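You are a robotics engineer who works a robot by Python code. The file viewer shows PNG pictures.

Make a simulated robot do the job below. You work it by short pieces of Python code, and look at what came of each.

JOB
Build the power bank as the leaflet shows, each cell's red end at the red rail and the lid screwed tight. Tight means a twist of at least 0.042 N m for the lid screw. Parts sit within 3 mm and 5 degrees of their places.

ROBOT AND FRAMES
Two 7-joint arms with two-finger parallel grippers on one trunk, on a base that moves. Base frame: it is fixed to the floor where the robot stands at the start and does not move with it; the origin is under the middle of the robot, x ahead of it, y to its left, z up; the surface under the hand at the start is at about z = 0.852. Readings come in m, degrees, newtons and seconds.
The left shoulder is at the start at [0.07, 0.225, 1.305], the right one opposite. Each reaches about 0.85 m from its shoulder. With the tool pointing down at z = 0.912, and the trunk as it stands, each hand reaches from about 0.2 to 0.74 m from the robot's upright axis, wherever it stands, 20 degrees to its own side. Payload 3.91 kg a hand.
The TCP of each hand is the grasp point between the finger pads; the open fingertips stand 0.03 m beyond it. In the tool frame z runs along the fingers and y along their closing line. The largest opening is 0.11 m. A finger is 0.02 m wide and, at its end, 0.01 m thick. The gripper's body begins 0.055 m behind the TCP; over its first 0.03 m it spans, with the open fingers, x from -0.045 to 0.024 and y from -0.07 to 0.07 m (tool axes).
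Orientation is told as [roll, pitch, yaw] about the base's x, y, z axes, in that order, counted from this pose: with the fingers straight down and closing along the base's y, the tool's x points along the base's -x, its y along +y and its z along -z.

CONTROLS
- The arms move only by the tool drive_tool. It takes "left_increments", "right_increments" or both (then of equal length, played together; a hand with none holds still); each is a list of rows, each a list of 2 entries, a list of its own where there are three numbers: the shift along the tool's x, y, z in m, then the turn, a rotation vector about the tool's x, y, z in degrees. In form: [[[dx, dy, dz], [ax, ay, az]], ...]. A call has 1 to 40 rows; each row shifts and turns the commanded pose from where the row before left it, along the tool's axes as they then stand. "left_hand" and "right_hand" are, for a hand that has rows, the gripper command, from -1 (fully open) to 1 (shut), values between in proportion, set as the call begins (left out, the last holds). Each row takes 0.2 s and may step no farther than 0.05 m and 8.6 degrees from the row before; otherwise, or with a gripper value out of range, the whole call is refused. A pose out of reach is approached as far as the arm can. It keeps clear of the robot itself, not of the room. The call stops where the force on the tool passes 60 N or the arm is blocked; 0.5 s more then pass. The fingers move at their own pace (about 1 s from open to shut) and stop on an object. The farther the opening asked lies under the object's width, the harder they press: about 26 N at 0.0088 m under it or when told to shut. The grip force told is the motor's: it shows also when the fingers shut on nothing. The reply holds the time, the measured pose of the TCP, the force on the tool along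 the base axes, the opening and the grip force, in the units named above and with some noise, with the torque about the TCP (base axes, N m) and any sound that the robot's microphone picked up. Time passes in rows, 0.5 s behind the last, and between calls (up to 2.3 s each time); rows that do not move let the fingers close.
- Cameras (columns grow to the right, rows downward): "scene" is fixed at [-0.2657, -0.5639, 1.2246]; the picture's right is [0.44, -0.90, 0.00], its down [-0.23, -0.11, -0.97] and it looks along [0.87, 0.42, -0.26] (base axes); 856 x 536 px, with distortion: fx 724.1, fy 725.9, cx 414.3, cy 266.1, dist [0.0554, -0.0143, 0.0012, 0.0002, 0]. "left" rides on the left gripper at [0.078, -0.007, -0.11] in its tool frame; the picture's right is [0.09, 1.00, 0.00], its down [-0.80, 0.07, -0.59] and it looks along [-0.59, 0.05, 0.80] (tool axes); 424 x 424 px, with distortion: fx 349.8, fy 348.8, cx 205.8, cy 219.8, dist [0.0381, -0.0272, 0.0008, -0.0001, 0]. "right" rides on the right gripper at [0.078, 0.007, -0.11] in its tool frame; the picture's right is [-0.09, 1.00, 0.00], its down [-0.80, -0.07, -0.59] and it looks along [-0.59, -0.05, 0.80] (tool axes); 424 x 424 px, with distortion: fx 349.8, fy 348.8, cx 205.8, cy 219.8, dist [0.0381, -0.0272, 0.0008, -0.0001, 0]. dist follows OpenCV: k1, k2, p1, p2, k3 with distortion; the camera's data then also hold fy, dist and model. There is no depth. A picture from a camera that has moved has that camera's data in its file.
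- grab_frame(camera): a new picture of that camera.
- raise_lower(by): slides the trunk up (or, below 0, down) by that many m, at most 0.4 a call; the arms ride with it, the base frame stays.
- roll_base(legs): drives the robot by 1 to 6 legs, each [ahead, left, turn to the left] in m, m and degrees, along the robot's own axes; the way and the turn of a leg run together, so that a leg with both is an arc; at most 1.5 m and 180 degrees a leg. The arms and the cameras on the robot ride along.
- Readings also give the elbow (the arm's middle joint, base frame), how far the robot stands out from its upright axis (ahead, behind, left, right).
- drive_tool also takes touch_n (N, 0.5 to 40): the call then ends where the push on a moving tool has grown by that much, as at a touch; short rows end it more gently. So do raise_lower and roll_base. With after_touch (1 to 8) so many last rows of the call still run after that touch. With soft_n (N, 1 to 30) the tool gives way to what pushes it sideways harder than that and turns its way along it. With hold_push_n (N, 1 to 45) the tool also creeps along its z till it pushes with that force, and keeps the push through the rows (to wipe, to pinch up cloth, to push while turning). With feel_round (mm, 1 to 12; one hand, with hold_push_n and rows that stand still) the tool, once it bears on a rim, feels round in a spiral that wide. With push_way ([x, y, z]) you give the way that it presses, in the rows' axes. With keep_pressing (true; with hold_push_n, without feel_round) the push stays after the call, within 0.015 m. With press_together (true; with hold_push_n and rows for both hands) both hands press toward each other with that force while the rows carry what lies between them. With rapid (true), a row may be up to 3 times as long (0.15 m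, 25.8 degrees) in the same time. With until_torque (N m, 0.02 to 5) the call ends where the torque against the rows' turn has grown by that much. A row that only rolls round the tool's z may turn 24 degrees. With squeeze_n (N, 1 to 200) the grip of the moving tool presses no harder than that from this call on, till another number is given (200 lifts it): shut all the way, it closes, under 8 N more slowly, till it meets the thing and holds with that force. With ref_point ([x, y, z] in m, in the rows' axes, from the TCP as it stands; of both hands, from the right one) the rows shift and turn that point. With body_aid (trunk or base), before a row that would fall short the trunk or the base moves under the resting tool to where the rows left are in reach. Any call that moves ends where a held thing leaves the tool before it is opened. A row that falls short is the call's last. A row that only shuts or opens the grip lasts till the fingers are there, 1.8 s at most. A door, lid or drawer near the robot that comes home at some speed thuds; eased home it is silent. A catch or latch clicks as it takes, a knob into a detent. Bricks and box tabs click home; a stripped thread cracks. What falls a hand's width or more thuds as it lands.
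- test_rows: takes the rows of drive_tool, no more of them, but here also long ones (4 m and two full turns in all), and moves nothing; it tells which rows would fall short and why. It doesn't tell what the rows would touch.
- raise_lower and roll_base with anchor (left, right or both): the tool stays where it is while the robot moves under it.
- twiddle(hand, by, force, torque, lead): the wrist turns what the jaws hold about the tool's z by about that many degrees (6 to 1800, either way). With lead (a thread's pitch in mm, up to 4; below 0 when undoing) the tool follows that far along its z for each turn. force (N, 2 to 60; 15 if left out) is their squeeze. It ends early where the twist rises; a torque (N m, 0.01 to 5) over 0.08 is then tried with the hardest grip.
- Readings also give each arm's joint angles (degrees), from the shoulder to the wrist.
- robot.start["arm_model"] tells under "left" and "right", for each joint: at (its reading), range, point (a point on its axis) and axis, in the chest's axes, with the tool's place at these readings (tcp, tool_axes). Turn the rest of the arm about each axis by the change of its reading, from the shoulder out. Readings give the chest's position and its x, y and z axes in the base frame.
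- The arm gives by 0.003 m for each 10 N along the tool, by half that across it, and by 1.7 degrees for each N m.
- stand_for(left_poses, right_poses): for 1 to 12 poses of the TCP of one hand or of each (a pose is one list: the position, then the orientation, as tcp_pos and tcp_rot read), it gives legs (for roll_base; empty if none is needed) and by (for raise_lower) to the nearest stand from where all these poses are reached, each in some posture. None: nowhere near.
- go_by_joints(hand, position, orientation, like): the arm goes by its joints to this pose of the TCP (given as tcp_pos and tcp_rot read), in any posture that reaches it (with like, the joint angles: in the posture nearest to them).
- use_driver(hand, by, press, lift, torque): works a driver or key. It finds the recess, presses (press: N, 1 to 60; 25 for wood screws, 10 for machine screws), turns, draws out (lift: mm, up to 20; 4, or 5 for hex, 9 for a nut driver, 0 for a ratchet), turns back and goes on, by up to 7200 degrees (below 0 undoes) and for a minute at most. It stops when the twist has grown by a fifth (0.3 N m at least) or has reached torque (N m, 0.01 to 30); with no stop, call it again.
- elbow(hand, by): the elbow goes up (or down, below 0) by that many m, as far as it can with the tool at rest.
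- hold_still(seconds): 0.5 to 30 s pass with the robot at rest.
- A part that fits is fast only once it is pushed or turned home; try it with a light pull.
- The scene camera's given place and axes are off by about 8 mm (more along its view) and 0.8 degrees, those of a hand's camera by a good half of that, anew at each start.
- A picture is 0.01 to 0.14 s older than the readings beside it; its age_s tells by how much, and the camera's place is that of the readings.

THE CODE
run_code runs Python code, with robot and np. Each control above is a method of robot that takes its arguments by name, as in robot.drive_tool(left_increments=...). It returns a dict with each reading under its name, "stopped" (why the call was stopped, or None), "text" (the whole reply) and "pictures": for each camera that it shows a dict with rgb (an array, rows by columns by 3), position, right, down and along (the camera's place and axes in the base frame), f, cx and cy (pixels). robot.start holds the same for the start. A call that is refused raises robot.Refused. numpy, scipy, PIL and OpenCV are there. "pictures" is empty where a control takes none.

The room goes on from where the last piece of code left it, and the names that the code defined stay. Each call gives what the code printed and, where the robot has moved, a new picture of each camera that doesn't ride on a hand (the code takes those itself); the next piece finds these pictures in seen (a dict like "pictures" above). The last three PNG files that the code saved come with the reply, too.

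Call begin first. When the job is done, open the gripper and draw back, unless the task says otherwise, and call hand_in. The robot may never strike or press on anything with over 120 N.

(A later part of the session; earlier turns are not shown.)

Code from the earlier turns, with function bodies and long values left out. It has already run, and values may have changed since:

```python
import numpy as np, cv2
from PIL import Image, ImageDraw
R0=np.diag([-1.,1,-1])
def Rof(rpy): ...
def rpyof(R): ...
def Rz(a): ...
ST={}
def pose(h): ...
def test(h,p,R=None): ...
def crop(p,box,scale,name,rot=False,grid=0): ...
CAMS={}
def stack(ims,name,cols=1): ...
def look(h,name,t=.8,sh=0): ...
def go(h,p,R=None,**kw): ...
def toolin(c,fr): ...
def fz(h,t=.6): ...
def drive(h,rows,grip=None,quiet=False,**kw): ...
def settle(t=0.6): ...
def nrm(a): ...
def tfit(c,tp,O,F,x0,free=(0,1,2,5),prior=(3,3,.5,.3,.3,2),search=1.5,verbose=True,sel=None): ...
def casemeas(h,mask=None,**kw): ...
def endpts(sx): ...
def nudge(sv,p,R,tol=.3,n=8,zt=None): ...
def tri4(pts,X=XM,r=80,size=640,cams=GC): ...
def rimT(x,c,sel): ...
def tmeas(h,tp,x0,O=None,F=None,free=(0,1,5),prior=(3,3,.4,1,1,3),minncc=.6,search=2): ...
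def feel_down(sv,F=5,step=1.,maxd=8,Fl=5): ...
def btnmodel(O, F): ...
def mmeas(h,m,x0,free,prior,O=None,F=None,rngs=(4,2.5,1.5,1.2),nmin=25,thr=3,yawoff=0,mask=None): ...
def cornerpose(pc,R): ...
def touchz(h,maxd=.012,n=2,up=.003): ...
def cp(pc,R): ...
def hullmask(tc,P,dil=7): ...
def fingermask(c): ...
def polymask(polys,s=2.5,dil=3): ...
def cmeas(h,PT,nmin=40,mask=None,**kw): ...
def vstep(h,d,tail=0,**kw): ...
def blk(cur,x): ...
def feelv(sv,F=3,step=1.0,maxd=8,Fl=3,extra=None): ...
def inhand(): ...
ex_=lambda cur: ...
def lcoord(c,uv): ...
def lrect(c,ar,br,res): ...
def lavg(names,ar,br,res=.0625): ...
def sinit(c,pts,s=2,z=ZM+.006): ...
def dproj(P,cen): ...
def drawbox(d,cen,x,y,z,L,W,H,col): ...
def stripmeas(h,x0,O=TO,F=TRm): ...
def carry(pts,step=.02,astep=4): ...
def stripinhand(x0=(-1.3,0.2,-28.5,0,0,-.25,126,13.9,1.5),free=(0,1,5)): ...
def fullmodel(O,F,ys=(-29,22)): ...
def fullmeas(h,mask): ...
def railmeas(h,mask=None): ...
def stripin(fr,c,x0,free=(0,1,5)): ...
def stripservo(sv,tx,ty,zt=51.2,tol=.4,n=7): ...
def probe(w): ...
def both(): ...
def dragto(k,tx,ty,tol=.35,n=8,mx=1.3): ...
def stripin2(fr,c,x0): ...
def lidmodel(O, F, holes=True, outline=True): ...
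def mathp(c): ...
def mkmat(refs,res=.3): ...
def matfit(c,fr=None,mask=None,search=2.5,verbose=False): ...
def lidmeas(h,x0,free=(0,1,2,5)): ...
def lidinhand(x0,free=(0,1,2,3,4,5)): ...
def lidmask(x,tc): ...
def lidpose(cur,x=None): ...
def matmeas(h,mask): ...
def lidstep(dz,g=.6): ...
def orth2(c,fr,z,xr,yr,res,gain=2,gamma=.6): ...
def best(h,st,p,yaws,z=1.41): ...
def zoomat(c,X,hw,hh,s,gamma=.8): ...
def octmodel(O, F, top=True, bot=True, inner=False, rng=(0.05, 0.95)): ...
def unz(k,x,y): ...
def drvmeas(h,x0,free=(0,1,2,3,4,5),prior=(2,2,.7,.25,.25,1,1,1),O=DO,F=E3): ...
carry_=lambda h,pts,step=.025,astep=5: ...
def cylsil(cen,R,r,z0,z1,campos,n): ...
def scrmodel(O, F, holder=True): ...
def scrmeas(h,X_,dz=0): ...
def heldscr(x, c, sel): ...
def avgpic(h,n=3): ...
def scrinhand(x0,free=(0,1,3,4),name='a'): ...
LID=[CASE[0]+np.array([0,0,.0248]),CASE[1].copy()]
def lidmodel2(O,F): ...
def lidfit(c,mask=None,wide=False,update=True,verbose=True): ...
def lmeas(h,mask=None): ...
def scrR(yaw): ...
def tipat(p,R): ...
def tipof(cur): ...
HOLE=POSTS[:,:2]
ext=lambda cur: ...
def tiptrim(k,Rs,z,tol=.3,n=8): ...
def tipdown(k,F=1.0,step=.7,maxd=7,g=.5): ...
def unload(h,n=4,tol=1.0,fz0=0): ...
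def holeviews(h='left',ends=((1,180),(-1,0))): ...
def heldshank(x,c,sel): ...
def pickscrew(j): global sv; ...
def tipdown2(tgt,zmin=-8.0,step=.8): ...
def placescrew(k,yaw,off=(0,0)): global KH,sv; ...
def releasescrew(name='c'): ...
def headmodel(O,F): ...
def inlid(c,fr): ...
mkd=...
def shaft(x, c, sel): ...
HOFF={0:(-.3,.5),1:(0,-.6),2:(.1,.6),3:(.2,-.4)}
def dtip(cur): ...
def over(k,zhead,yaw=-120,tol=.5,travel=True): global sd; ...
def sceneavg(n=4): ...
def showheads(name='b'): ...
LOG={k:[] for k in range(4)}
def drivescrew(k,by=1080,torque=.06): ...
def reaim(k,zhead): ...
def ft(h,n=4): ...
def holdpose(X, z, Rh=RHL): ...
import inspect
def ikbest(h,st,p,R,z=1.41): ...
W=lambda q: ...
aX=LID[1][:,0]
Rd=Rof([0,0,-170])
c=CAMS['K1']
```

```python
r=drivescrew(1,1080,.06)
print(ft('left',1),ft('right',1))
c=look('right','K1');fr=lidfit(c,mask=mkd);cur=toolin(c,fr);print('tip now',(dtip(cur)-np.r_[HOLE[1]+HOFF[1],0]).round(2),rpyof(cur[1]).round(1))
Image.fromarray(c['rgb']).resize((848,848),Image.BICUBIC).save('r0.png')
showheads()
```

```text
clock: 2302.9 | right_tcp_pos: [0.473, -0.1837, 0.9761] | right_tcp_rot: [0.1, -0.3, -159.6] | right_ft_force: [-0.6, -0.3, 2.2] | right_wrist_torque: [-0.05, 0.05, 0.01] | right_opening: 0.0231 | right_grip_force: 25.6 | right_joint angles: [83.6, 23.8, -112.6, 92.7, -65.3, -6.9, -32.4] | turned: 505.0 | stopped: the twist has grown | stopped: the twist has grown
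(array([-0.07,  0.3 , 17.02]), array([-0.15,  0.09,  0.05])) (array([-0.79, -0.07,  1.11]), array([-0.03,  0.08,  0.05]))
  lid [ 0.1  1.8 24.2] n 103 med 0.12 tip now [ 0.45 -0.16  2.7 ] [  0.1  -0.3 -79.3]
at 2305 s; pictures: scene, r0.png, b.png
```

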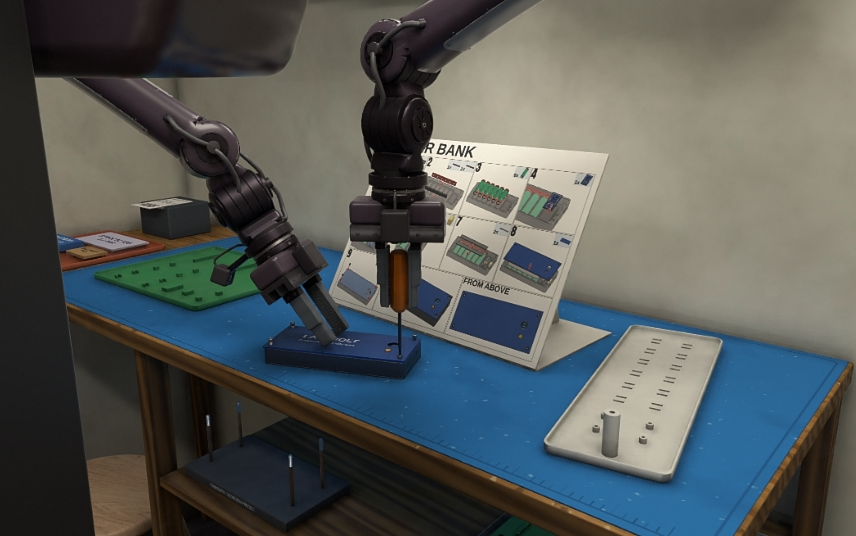

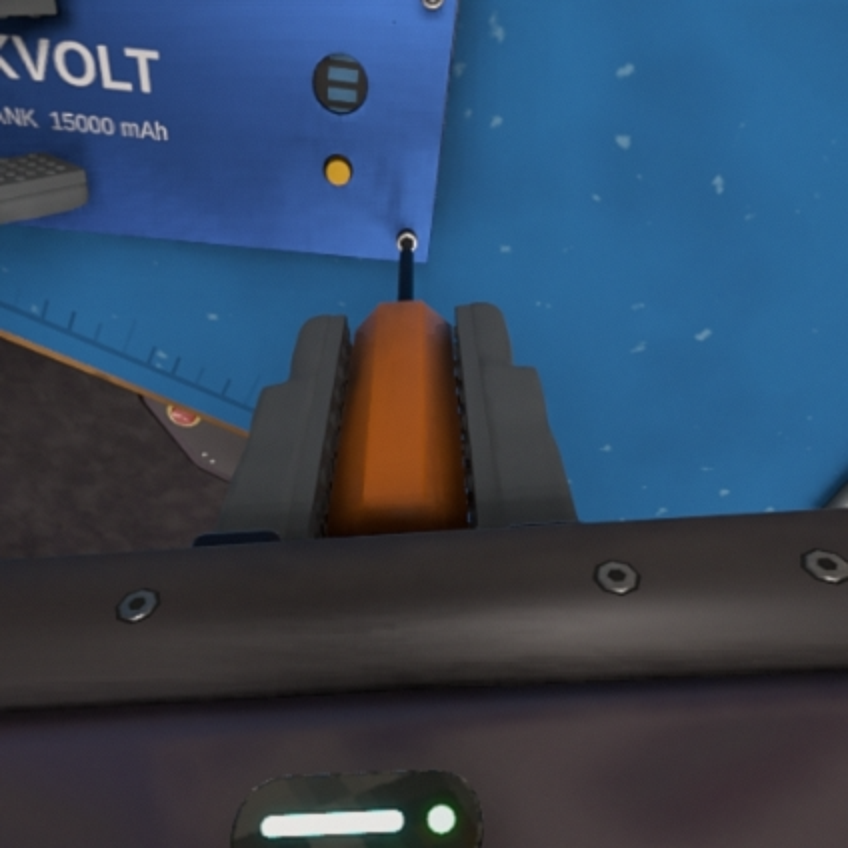

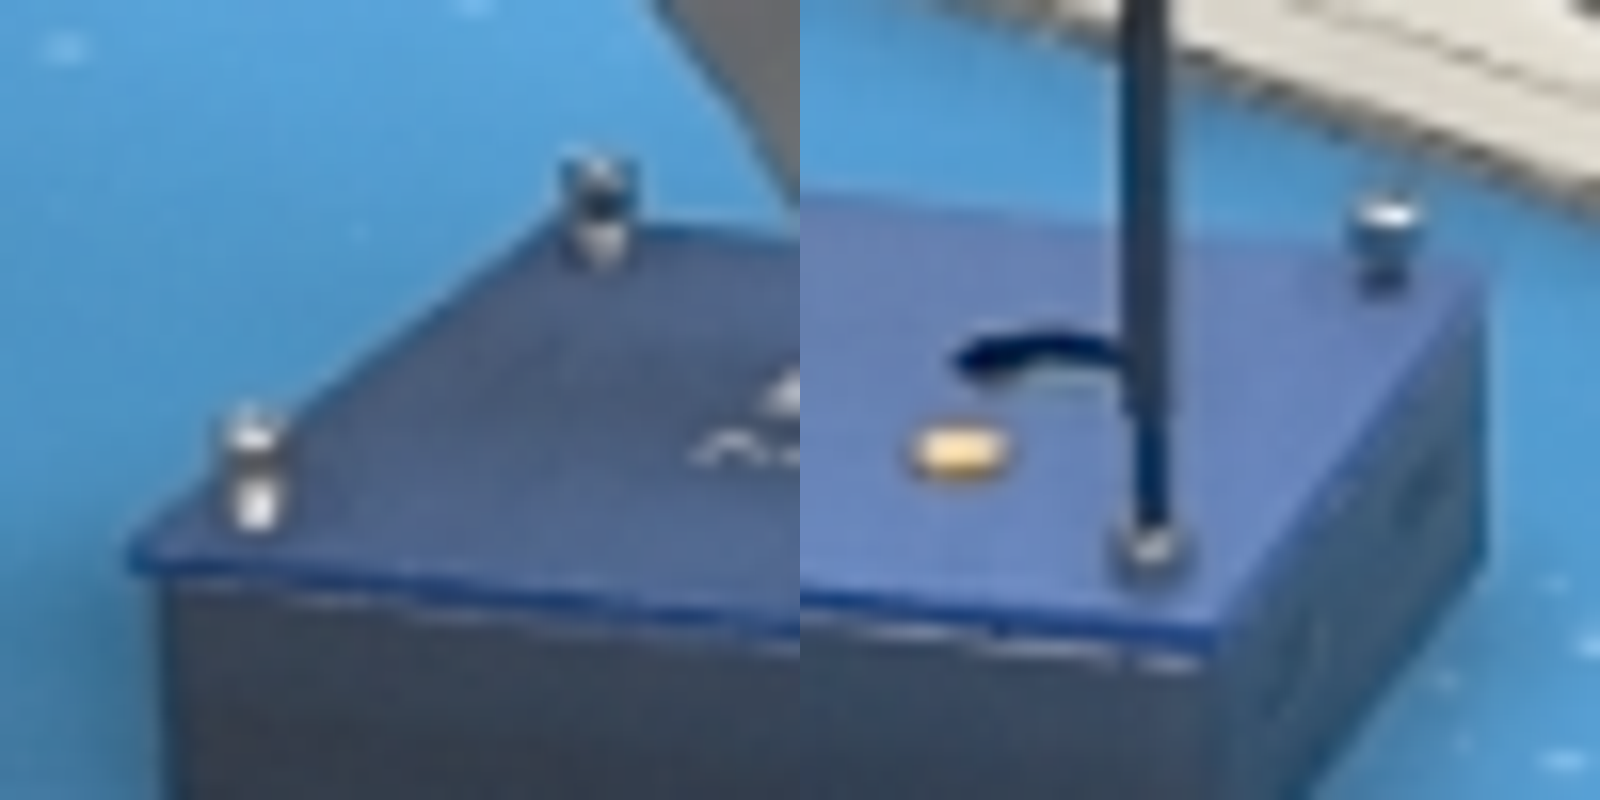

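```python
def tq(h,n=16):
    T=[];F=[]
    for i in range(n):
        r=settle(.5);T.append(r[h+'_wrist_torque']);F.append(r[h+'_mean force'])
    T=np.array(T);return np.mean(F,0).round(2),T.mean(0).round(3),(T[:,2].std()/np.sqrt(n)).round(3)
print(tq('right',20),ST['right_tcp_rot'],ST['right_tcp_pos'],ST['chest position'])
g=robot.grab_frame(camera='right');print([k for k in g.keys()])
```

```text
(array([-0.45, -0.42,  1.25]), array([-0.04 ,  0.049,  0.011]), np.float64(0.004)) [0.1, -0.2, -159.6] [0.4731, -0.1838, 0.9761] [0.0249, -0.1686, 1.4026]
['stopped', 'text', 'taken', 'pictures']
at 2315 s; pictures: scene
```

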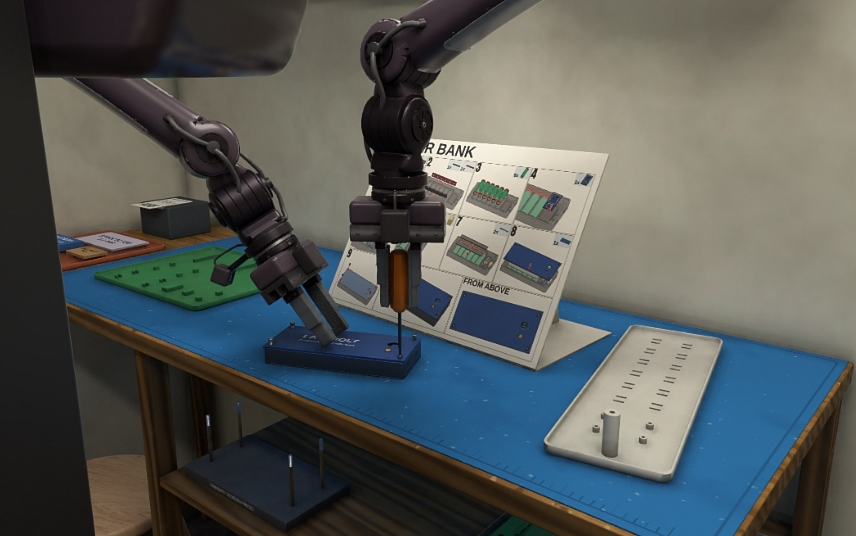

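```python
def twist(h,a,n=1): return drive(h,[[[0,0,0],[0,0,a/n]]]*n,quiet=True)
vstep('right',[0,0,-1.0]);print(tq('right',4))
vstep('right',[0,0,-1.0]);print(tq('right',8),ST['right_tcp_rot'],ST['right_tcp_pos'])
for i in range(6):
    twist('right',3);F,T,e=tq('right',8);print(3*(i+1),F,T,e,ST['right_tcp_rot'],ST['right_tcp_pos'])
    if T[2]>.055: break
```

```text
(array([-0.88, -0.75,  3.54]), array([-0.093,  0.082, -0.008]), np.float64(0.006))
(array([-0.08, -1.46,  5.81]), array([-0.148,  0.018,  0.011]), np.float64(0.006)) [0.2, 0.0, -159.6] [0.4728, -0.1834, 0.976]
3 [-1.01 -1.53  5.44] [-0.138  0.072  0.011] 0.004 [0.1, -0.4, -162.5] [0.4727, -0.1828, 0.9762]
6 [-0.74 -0.98  5.31] [-0.096  0.051  0.004] 0.007 [0.3, 0.0, -165.6] [0.4716, -0.1831, 0.9773]
9 [-0.24 -0.65  5.74] [-0.051  0.005  0.014] 0.007 [-0.1, 0.0, -168.4] [0.4718, -0.1834, 0.9773]
12 [-0.19 -0.73  5.46] [-0.059 -0.002  0.016] 0.008 [0.2, 0.2, -171.5] [0.4716, -0.1832, 0.9773]
15 [-0.44 -0.9   5.2 ] [-0.077  0.028  0.02 ] 0.006 [0.2, 0.1, -174.3] [0.4715, -0.183, 0.9773]
18 [-0.36  0.36  3.03] [0.018 0.016 0.019] 0.004 [-0.3, -0.1, -177.3] [0.4723, -0.1834, 0.9757]
at 2349 s; pictures: scene
```

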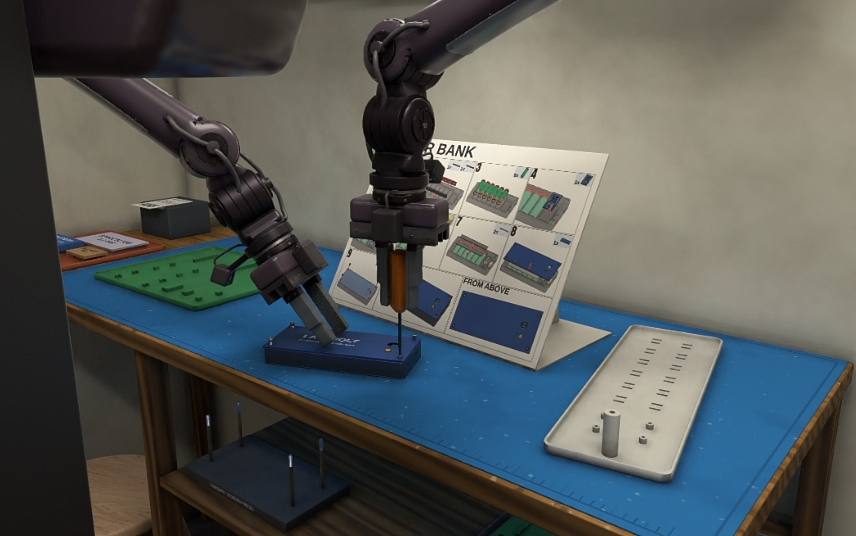

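```python
vstep('right',[0,0,-1.0])
for i in range(8):
    twist('right',4);F,T,e=tq('right',8);print(18+4*(i+1),F,T,e,ST['right_tcp_rot'],ST['right_tcp_pos'],ST['left_mean force'])
    if T[2]>.055: break
c=look('right','K1');fr=lidfit(c,mask=mkd);cur=toolin(c,fr);print('tip now',(dtip(cur)-np.r_[HOLE[1]+HOFF[1],0]).round(2),rpyof(cur[1]).round(1))
Image.fromarray(c['rgb']).crop((170,90,240,160)).resize((840,840),Image.BICUBIC).save('r0.png')
showheads()
```

```text
22 [-0.86 -1.17  7.97] [-0.095  0.062  0.017] 0.006 [-0.2, 0.0, 178.6] [0.4723, -0.1832, 0.9757] [0.06, 0.51, 17.75]
26 [-1.1   0.11  7.83] [0.007 0.076 0.025] 0.006 [-0.4, -0.2, 174.5] [0.4724, -0.1834, 0.9757] [0.95, 0.33, 17.11]
30 [-0.46 -0.43  5.41] [-0.04   0.022  0.03 ] 0.008 [-0.2, 0.0, 170.4] [0.4723, -0.1833, 0.9757] [0.73, 0.61, 17.55]
34 [-0.6  -1.11  7.66] [-0.09   0.022  0.026] 0.006 [0.0, -0.4, 166.6] [0.4728, -0.183, 0.9757] [0.41, 0.68, 17.6]
38 [-0.97 -0.9   6.16] [-0.081  0.054  0.038] 0.008 [0.1, -0.5, 162.4] [0.4721, -0.1829, 0.9767] [0.44, 0.55, 17.78]
42 [-0.41 -0.7   5.4 ] [-0.05  -0.001  0.038] 0.009 [0.1, -0.1, 158.7] [0.4715, -0.183, 0.9767] [0.48, 0.4, 17.55]
46 [-1.47 -0.92  5.77] [-0.088  0.098  0.028] 0.007 [0.4, -0.1, 154.4] [0.4718, -0.1827, 0.9767] [1.48, 0.43, 16.91]
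50 [-0.48 -1.05  8.15] [-0.062  0.02   0.029] 0.005 [0.3, -0.1, 150.5] [0.4717, -0.1825, 0.9766] [1.44, 0.48, 17.31]
  lid [-1.1  1.3 24.2] n 145 med 0.11 tip now [0.55 0.   3.07] [   0.4   -0.  -129.3]
at 2387 s; pictures: scene, r0.png, b.png
```

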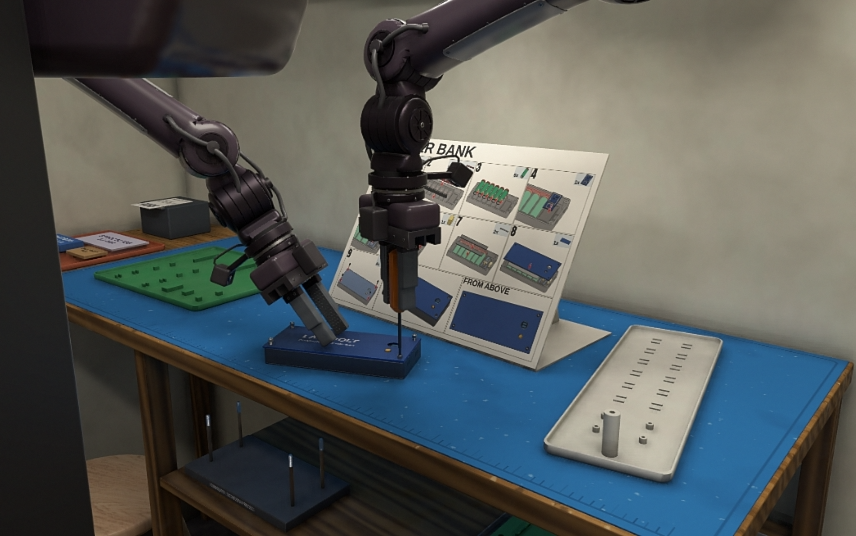

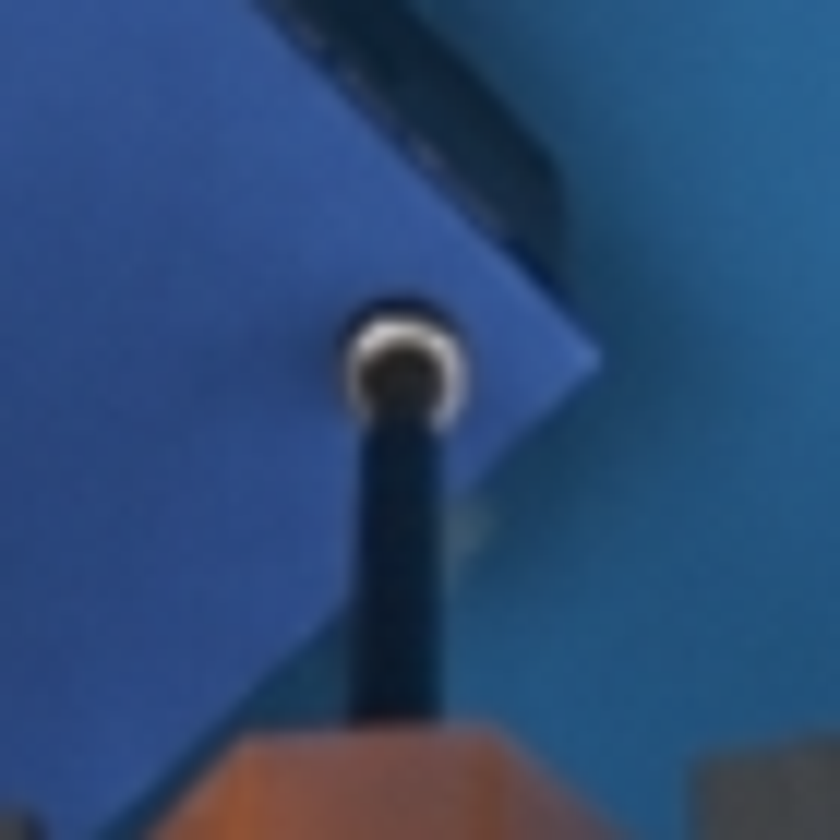

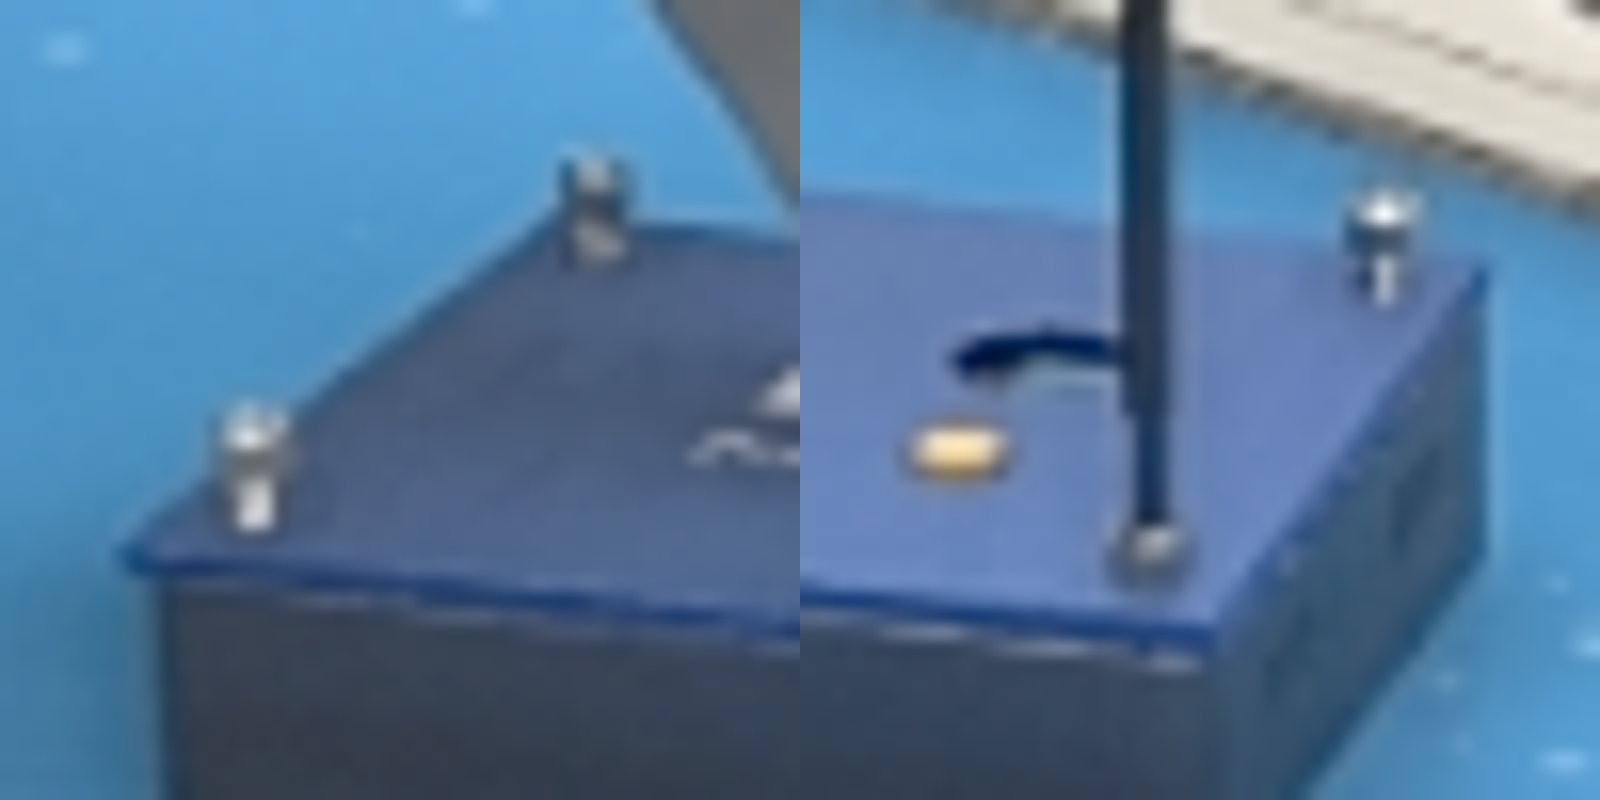

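```python
TL=[]
for i in range(10):
    twist('right',6);F,T,e=tq('right',10);TL.append((50+6*(i+1),T[2]));print(50+6*(i+1),F,T,e,ST['right_tcp_rot'],ST['right_tcp_pos'],ST['left_mean force'])
    if T[2]>.06: break
print(ST['right_joint angles'])
```

```text
56 [-0.57 -1.07  7.78] [-0.06   0.027  0.022] 0.006 [0.3, 0.0, 144.6] [0.4716, -0.1824, 0.9766] [0.8, 0.09, 17.09]
62 [-1.42 -1.19  8.35] [-0.088  0.1    0.025] 0.007 [0.6, 0.0, 138.7] [0.4726, -0.1815, 0.9764] [1.77, 0.4, 17.23]
68 [-0.7  -0.66  5.32] [-0.056  0.018  0.011] 0.007 [0.2, 0.1, 132.7] [0.4722, -0.182, 0.9764] [1.22, 0.58, 17.23]
74 [-1.02 -0.33  8.1 ] [-0.03   0.04   0.008] 0.005 [0.2, 0.0, 126.8] [0.4722, -0.182, 0.9764] [1.3, 0.43, 17.0]
80 [-0.6  -0.59  5.32] [-0.035  0.016  0.005] 0.005 [0.2, 0.1, 120.7] [0.4723, -0.183, 0.9776] [0.7, 0.99, 17.17]
86 [-0.54 -0.74  5.6 ] [-0.039  0.026  0.01 ] 0.005 [0.0, 0.2, 114.9] [0.4721, -0.1829, 0.9776] [0.63, 0.43, 17.54]
92 [-1.18  0.35  5.29] [0.    0.07  0.004] 0.009 [0.1, -0.3, 108.5] [0.4725, -0.1843, 0.9761] [0.67, 0.39, 17.62]
98 [-0.28 -0.08  6.01] [-0.053 -0.01  -0.007] 0.004 [0.0, -0.1, 102.6] [0.4723, -0.1842, 0.9761] [0.52, 0.22, 17.56]
104 [-0.42 -0.58  5.83] [-0.084  0.026 -0.011] 0.005 [-0.1, 0.0, 96.5] [0.4721, -0.184, 0.9761] [1.05, 0.43, 17.41]
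110 [-0.53  0.45  5.34] [ 0.042  0.089 -0.003] 0.005 [0.0, -0.1, 90.4] [0.4722, -0.1842, 0.9761] [0.37, 0.09, 17.29]
[73.6, 26.7, -98.9, 90.8, -73.6, -15.0, 72.2]
at 2443 s; pictures: scene
```

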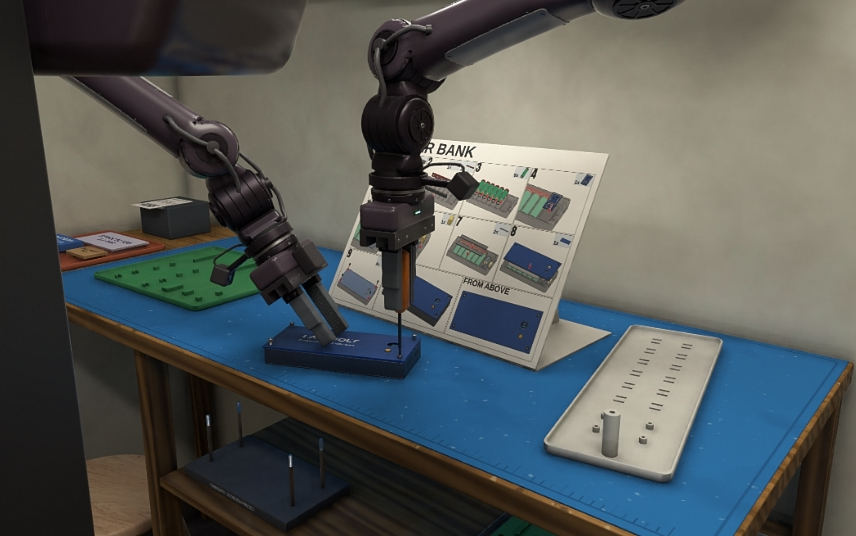

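```python
c=look('right','K1');fr=lidfit(c,mask=mkd);cur=toolin(c,fr);print('tip now',(dtip(cur)-np.r_[HOLE[1]+HOFF[1],0]).round(2),rpyof(cur[1]).round(1))
im0=Image.fromarray(c['rgb']).crop((170,90,240,160)).resize((800,800),Image.BICUBIC)
for i in range(5):
    vstep('right',[0,0,1.5]);settle(.5);print(ST['right_tcp_pos'],ST['right_mean force'],ST['left_mean force'])
vstep('right',[0,0,8])
for i in range(8): print(ST['clock'],tq('right',12))
c=look('right','K1');fr=lidfit(c,mask=mkd);cur=toolin(c,fr);print('tip now',(dtip(cur)-np.r_[HOLE[1]+HOFF[1],0]).round(2),rpyof(cur[1]).round(1))
im1=Image.fromarray(c['rgb']).crop((170,80,240,150)).resize((800,800),Image.BICUBIC)
stack([im0,im1],'r0',2)
showheads()
```

```text
lid [ 0.1  1.4 24.3] n 84 med 0.08 tip now [ 0.51 -0.34  2.73] [  0.   -0.1 170.4]
[0.4721, -0.1841, 0.9761] [0.24, 0.32, 3.43] [0.39, 0.06, 17.56]
[0.472, -0.1841, 0.9761] [0.97, 0.71, -2.04] [0.0, -0.21, 18.1]
[0.4719, -0.1842, 0.9761] [1.12, 1.06, -5.04] [-0.46, 0.45, 18.44]
[0.4708, -0.1831, 0.9767] [1.66, 1.08, -7.9] [-0.39, 0.03, 18.68]
[0.4714, -0.1838, 0.978] [0.99, 0.95, -12.26] [-0.86, 0.53, 20.24]
2449.0 (array([  1.37,   2.06, -15.87]), array([ 0.155, -0.114, -0.02 ]), np.float64(0.005))
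2455.1 (array([  1.02,   1.21, -13.33]), array([ 0.1  , -0.091, -0.007]), np.float64(0.005))
2461.2 (array([ 0.12, -0.05, -0.45]), array([-0.006, -0.007, -0.008]), np.float64(0.003))
2467.4 (array([ 0.01,  0.06, -0.39]), array([-0.015, -0.005, -0.007]), np.float64(0.004))
2473.5 (array([-0.08,  0.05, -0.41]), array([ 0.008,  0.007, -0.007]), np.float64(0.005))
2479.6 (array([ 0.09,  0.04, -0.48]), array([-0.003,  0.008, -0.001]), np.float64(0.004))
2485.7 (array([-0.04,  0.18, -0.46]), array([-0.001, -0.001, -0.003]), np.float64(0.005))
2491.8 (array([ 0.09, -0.01, -0.36]), array([ 0.012, -0.006,  0.008]), np.float64(0.004))
  lid [ 1.5  1.6 25.4] n 103 med 0.11 tip now [-1.44 -1.31 14.74] [  0.2   0.1 170.7]
at 2499 s; pictures: scene, r0.png, b.png
```

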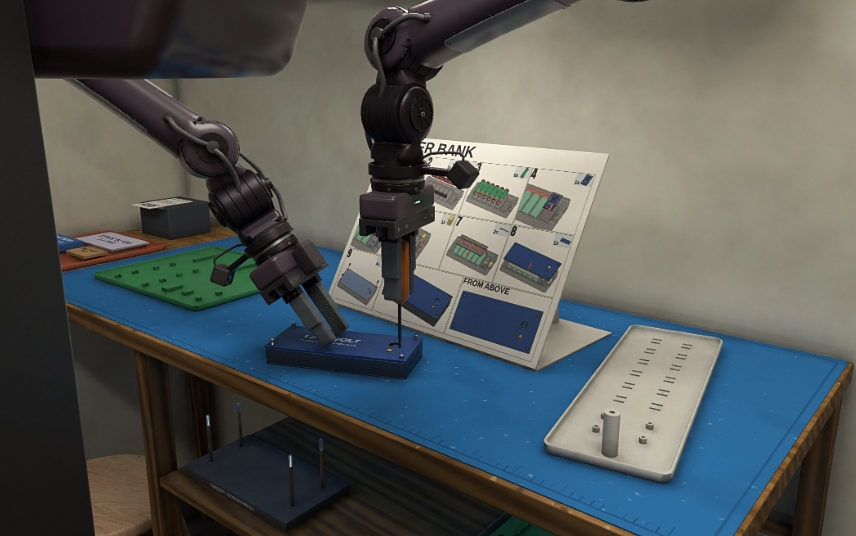

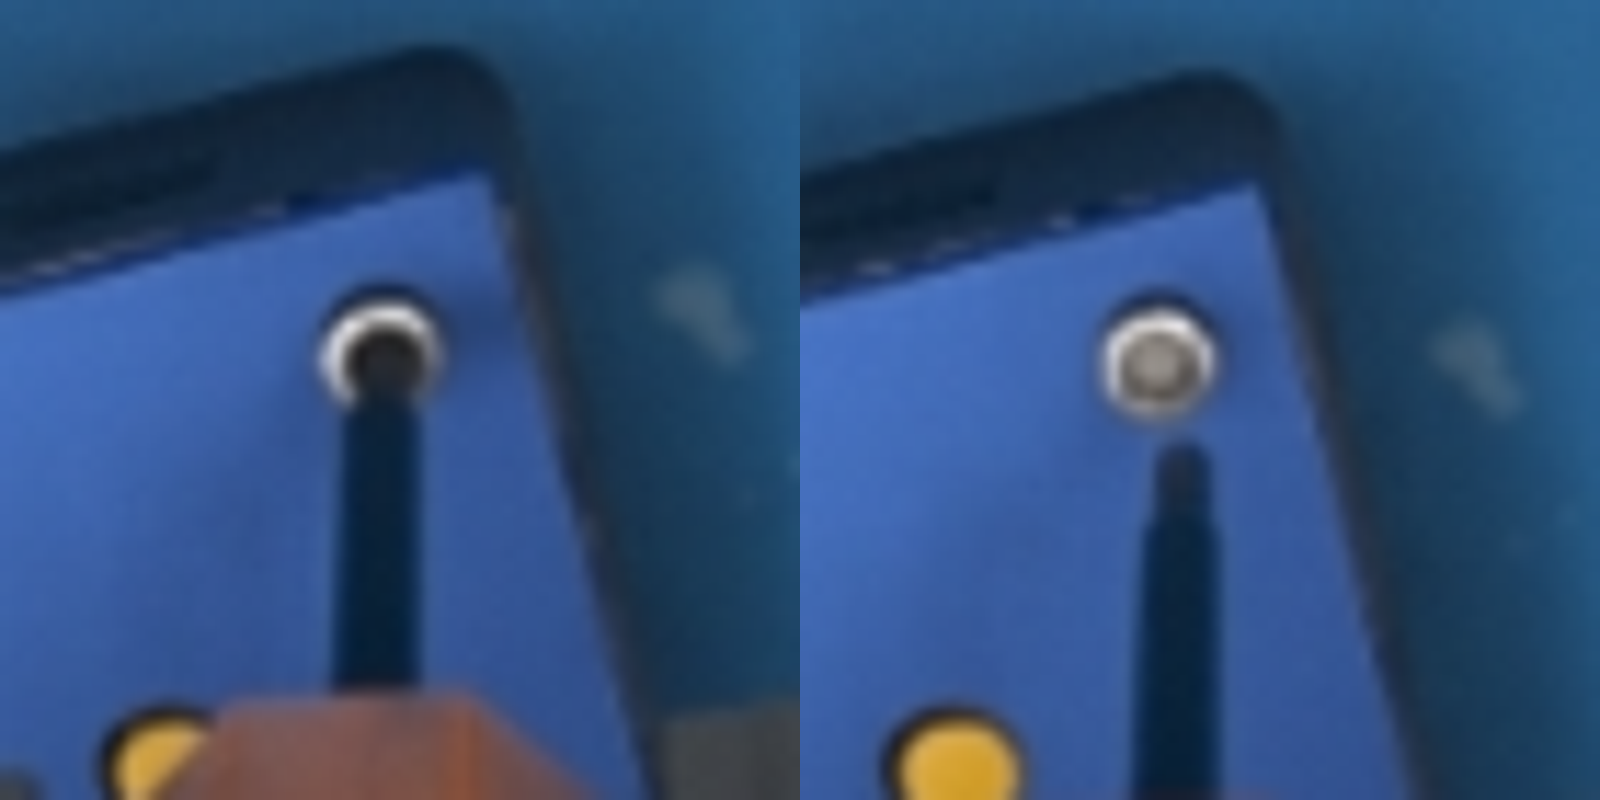

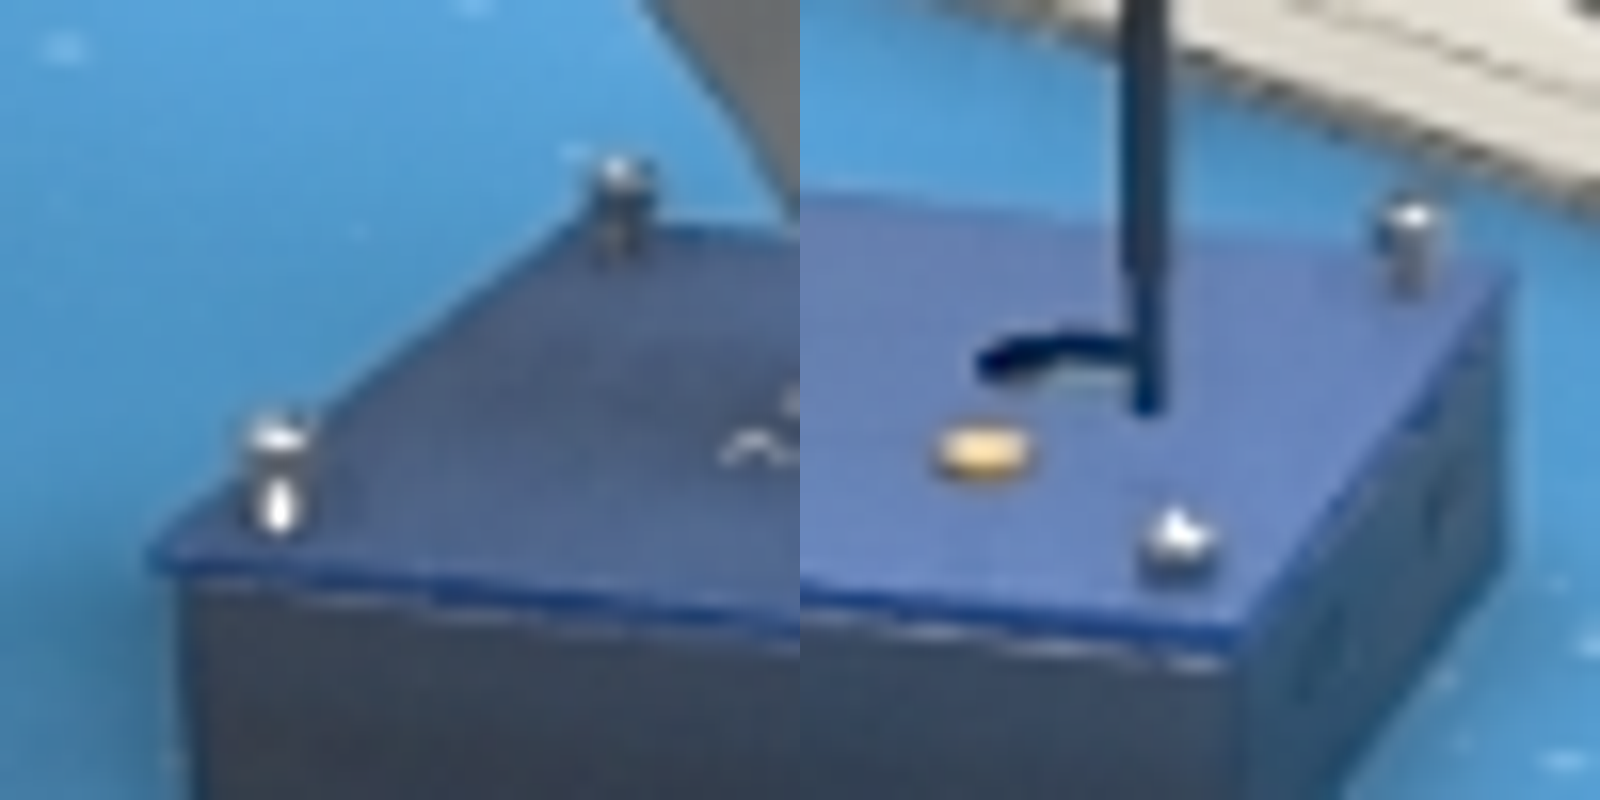

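```python
vstep('right',[0,0,25])
print(ST['left_mean force'])
for a in(-35,-35,-40):
    twist('right',a,4);print(ST['right_tcp_rot'],ST['right_joint angles'][6],tq('right',20))
for a in(40,70):
    twist('right',a,6);print(ST['right_tcp_rot'],ST['right_joint angles'][6],tq('right',20))
print(LOG)
```

```text
[-0.48, 1.24, 19.19]
[0.3, 0.1, 125.5] 44.0 (array([-0.02, -0.01, -0.34]), array([ 0.003, -0.002,  0.006]), np.float64(0.004))
[0.1, -0.1, 160.7] 11.3 (array([-0.08, -0.02, -0.41]), array([-0.001, -0.003,  0.008]), np.float64(0.006))
[-0.3, -0.3, -159.5] -26.4 (array([ 0.02, -0.01, -0.43]), array([0.002, 0.001, 0.001]), np.float64(0.005))
[0.2, -0.1, 160.7] 11.0 (array([ 0.01,  0.02, -0.46]), array([-0.008, -0.001,  0.006]), np.float64(0.005))
[0.2, -0.2, 90.5] 77.3 (array([-0.05, -0.05, -0.45]), array([-0.007, -0.003, -0.003]), np.float64(0.004))
{0: [], 1: [(827, None), (111.0, None), (792.0, 'it turns freely and follows no thread'), (505.0, 'the twist has grown')], 2: [], 3: []}
at 2557 s; pictures: scene
```

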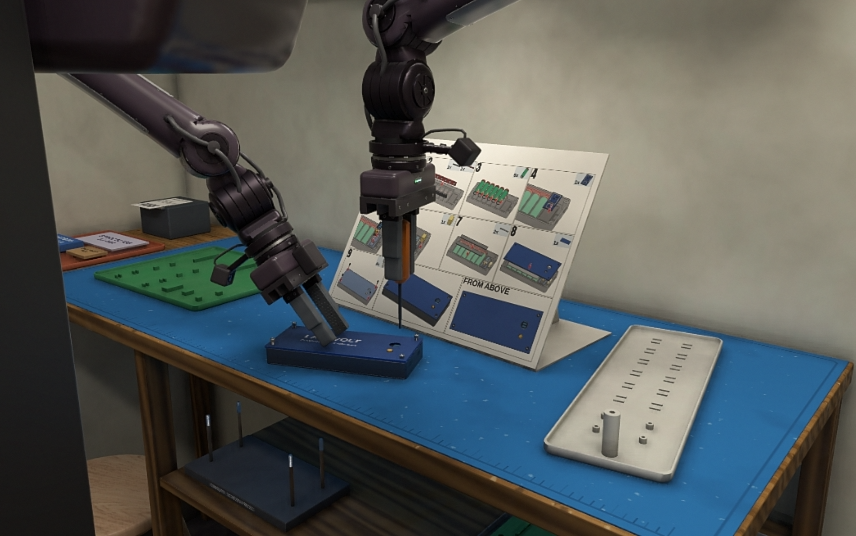

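```python
go('right',W([150,-60,230]),LID[1]@Rof([0,0,180]),quiet=True,step=.02,astep=6)
def unhold(h):
    for i in range(10):
        f=fz(h,.5)
        if f[2]<1.: break
        d=np.r_[np.clip(f[:2]*.15,-.4,.4),1.2]-(1 if h=='left' else -1)*LID[1][:,0]*.25
        vstep(h,d)
    print('released',i,f.round(1))
    vstep(h,[0,0,4]);drive(h,[[(pose(h)[1].T@np.array([0,0,.015])).tolist(),[0,0,0]]]*3,quiet=True)
unhold('left')
def campose(cam,az,lean,h='left'):
    Rl=Rz(az)@Rof([0,-lean,0]);off=np.array([78,-7 if h=='left' else 7,-110.])
    t=np.array(cam,float)-Rl@R0@off
    pts={n:(t+Rl@R0@np.array(v,float)).round(0) for n,v in dict(tipL=[10,-28,30],tipR=[10,28,30],bodyL=[24,-70,-55],bodyR=[24,70,-55]).items()}
    return W(t),LID[1]@Rl,pts
p,R,pts=campose([5,-72,30],25,58);print(p,rpyof(R),pts)
print(test('left',p+[0,0,.06],R),ikbest('left',ST['robot x, y, heading'],p,R,z=ST['chest position'][2]))
```

```text
released 8 [-0.1 -0.3  0.6]
[0.3484 0.006  0.899 ] [ -0.     -58.     -55.1744] {'tipL': array([-126., -156.,   47.]), 'tipR': array([-150., -106.,   47.]), 'bodyL': array([ -37., -161.,   13.]), 'bodyR': array([-96., -34.,  13.])}
every row is in reach ([4, 56, -60, 98, -10, 11, 26], [0.0, 45.6814])
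at 2569 s; pictures: scene
```

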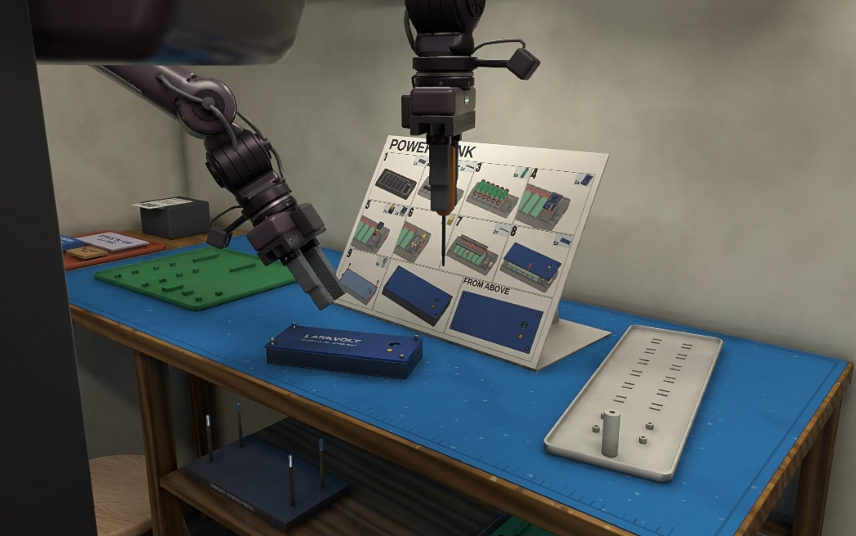

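```python
def campose(cam,az,lean,h='left'):
    Rl=Rz(az)@Rof([0,-lean,0]);off=np.array([78,-7 if h=='left' else 7,-110.])
    t=np.array(cam,float)-Rl@off
    pts={n:(t+Rl@np.array(v,float)).round(0) for n,v in dict(cam=off,tipL=[10,-28,30],tipR=[10,28,30],bodyL=[24,-70,-55],bodyR=[24,70,-55]).items()}
    return W(t),LID[1]@Rl,pts
p,R,pts=campose([5,-72,30],22,56);print(p,rpyof(R),pts)
print(test('left',p+[0,0,.06],R),ikbest('left',ST['robot x, y, heading'],p,R,z=ST['chest position'][2]))
print(ST['right_tcp_pos'])
```

```text
[ 0.4966 -0.2193  0.91  ] [  0.     -56.     -58.1744] {'cam': array([  5., -72.,  30.]), 'tipL': array([156., -34.,   8.]), 'tipR': array([135.,  18.,   8.]), 'bodyL': array([  99., -102.,   44.]), 'bodyR': array([46., 28., 44.])}
every row is in reach ([26, 16, -67, 73, -19, -8, 27], [0.0, 38.869])
[0.4554, -0.2486, 1.106]
at 2569 s; pictures: scene
```

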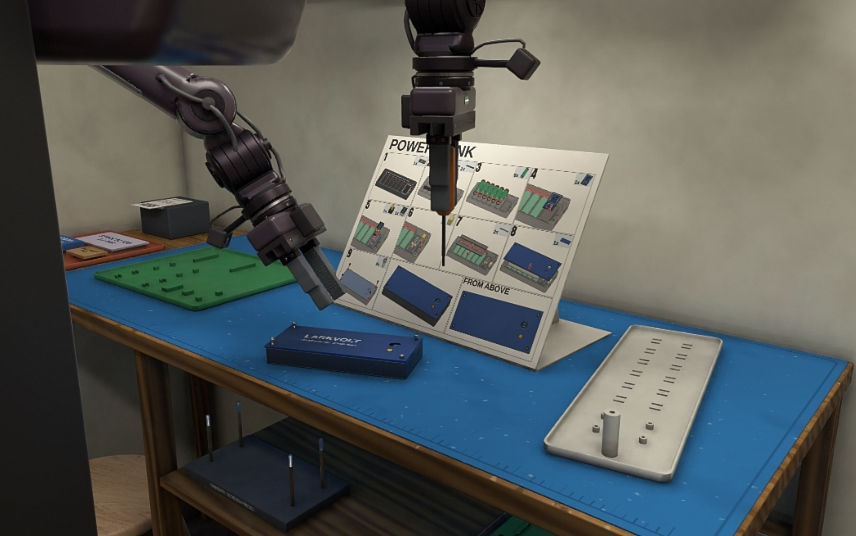

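```python
go('right',W([270,-100,250]),LID[1]@Rof([0,0,180]),quiet=True,step=.025,astep=6)
p0,R0_=pose('left')
go('left',p0+[0,0,.03],R0_,quiet=True,step=.02)
go('left',p+[0,0,.06],R,quiet=True,step=.02,astep=4)
go('left',p+[0,0,.02],R,quiet=True,step=.015)
c=look('left','V0')
Image.fromarray(c['rgb']).resize((848,848),Image.BICUBIC).save('l0.png')
```

```text
at 2577 s; pictures: scene, l0.png
```

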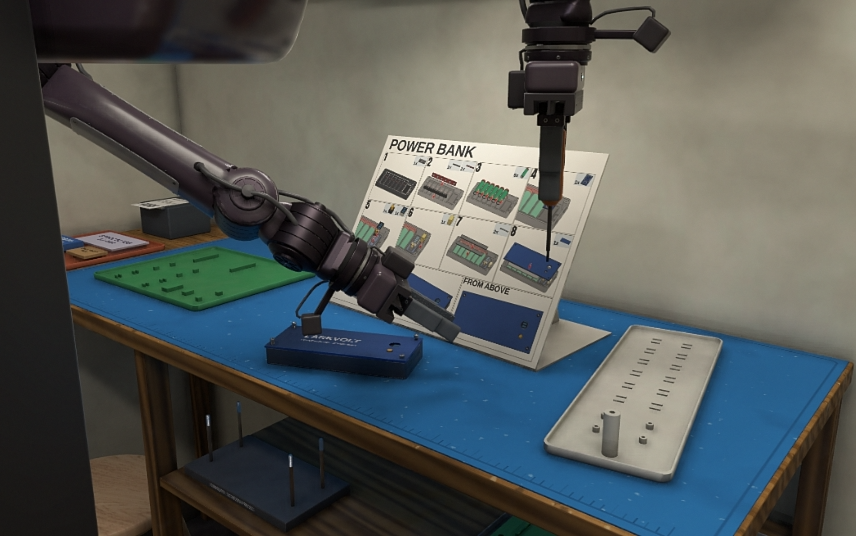

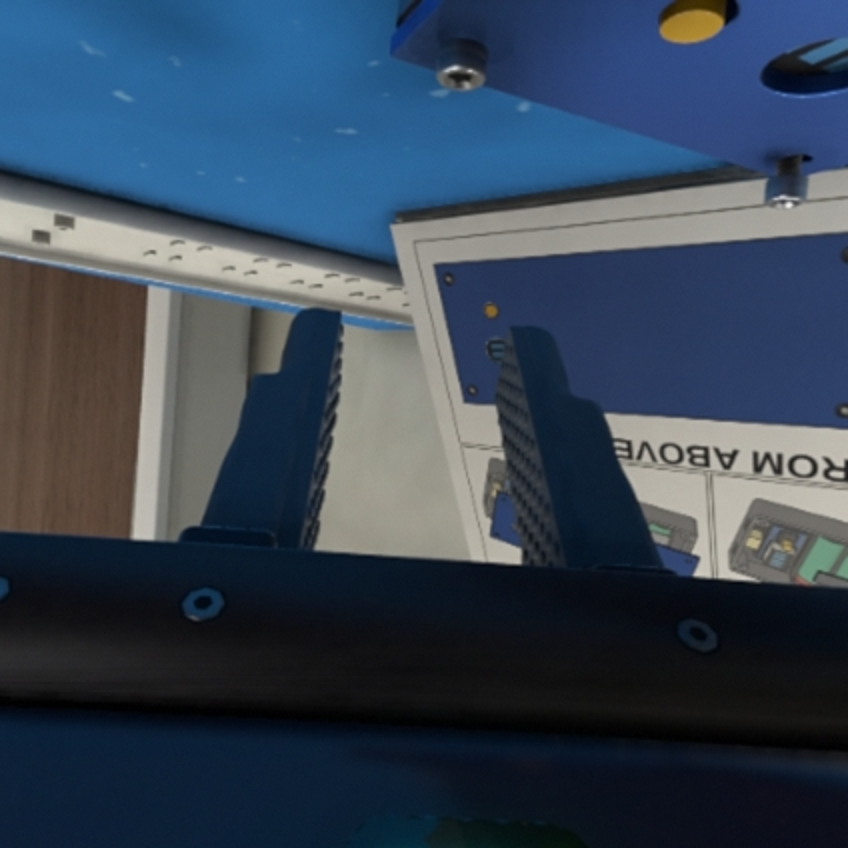

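```python
p,R,pts=campose([18,-72,14],28,61);print(pts)
go('left',p,R,quiet=True,step=.008,astep=3)
def lookavg(h,name,n=6):
    c=look(h,name);fs=[robot.grab_frame(camera=h)['pictures'][h]['rgb'] for _ in range(n)]
    c['rgb']=np.mean(fs,0).round().astype(np.uint8);return c
c=lookavg('left','V1');print(ST['left_mean force'])
def bright(a,g=1.6,ga=.7): return np.clip(255*(a/255*g)**ga,0,255).astype(np.uint8)
im=Image.fromarray(bright(c['rgb'])).rotate(180)
im.resize((848,848),Image.BICUBIC).save('l0.png')
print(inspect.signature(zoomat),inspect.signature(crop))
```

```text
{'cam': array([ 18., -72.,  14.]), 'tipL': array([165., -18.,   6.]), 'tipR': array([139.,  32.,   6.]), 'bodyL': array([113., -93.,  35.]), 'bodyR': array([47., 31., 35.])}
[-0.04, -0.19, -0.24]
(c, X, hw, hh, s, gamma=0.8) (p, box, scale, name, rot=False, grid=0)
at 2579 s; pictures: scene, l0.png
```

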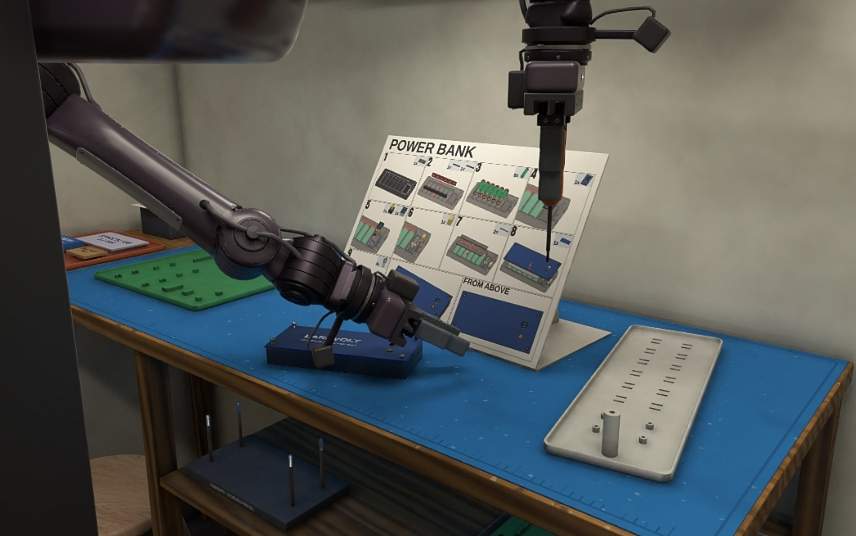

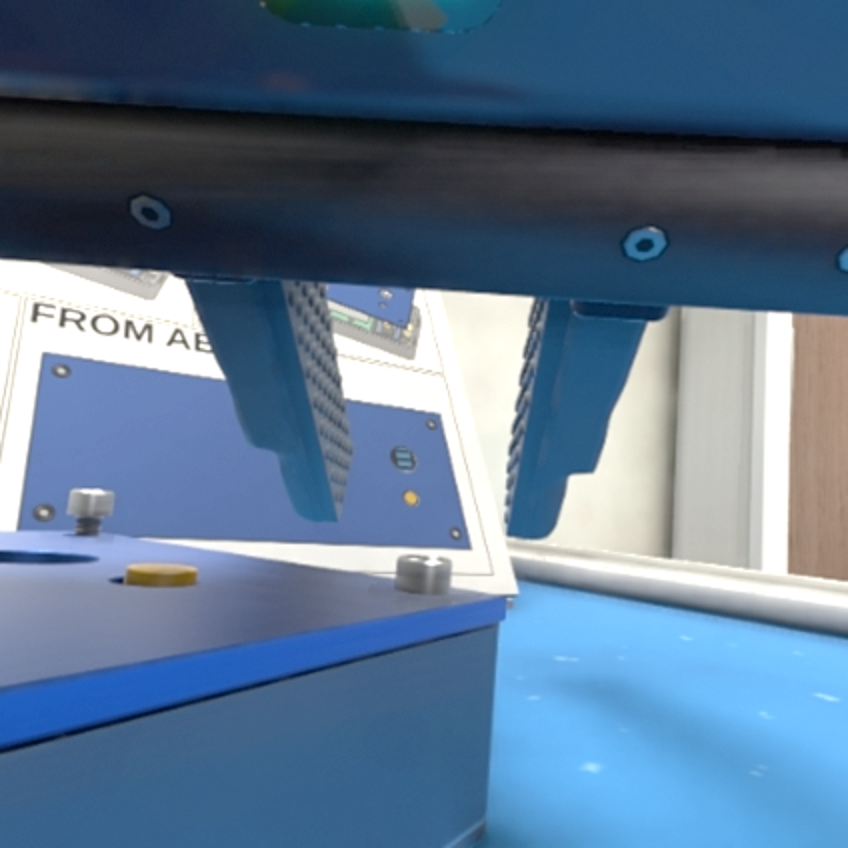

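```python
im=Image.fromarray(bright(CAMS['V1']['rgb'],1.2,.8)).rotate(180)
a=im.crop((182,262,262,322)).resize((880,660),Image.LANCZOS);b=im.crop((20,230,100,290)).resize((880,660),Image.LANCZOS)
stack([a,b],'b',2)
```

```text
at 2579 s; pictures: b.png
```

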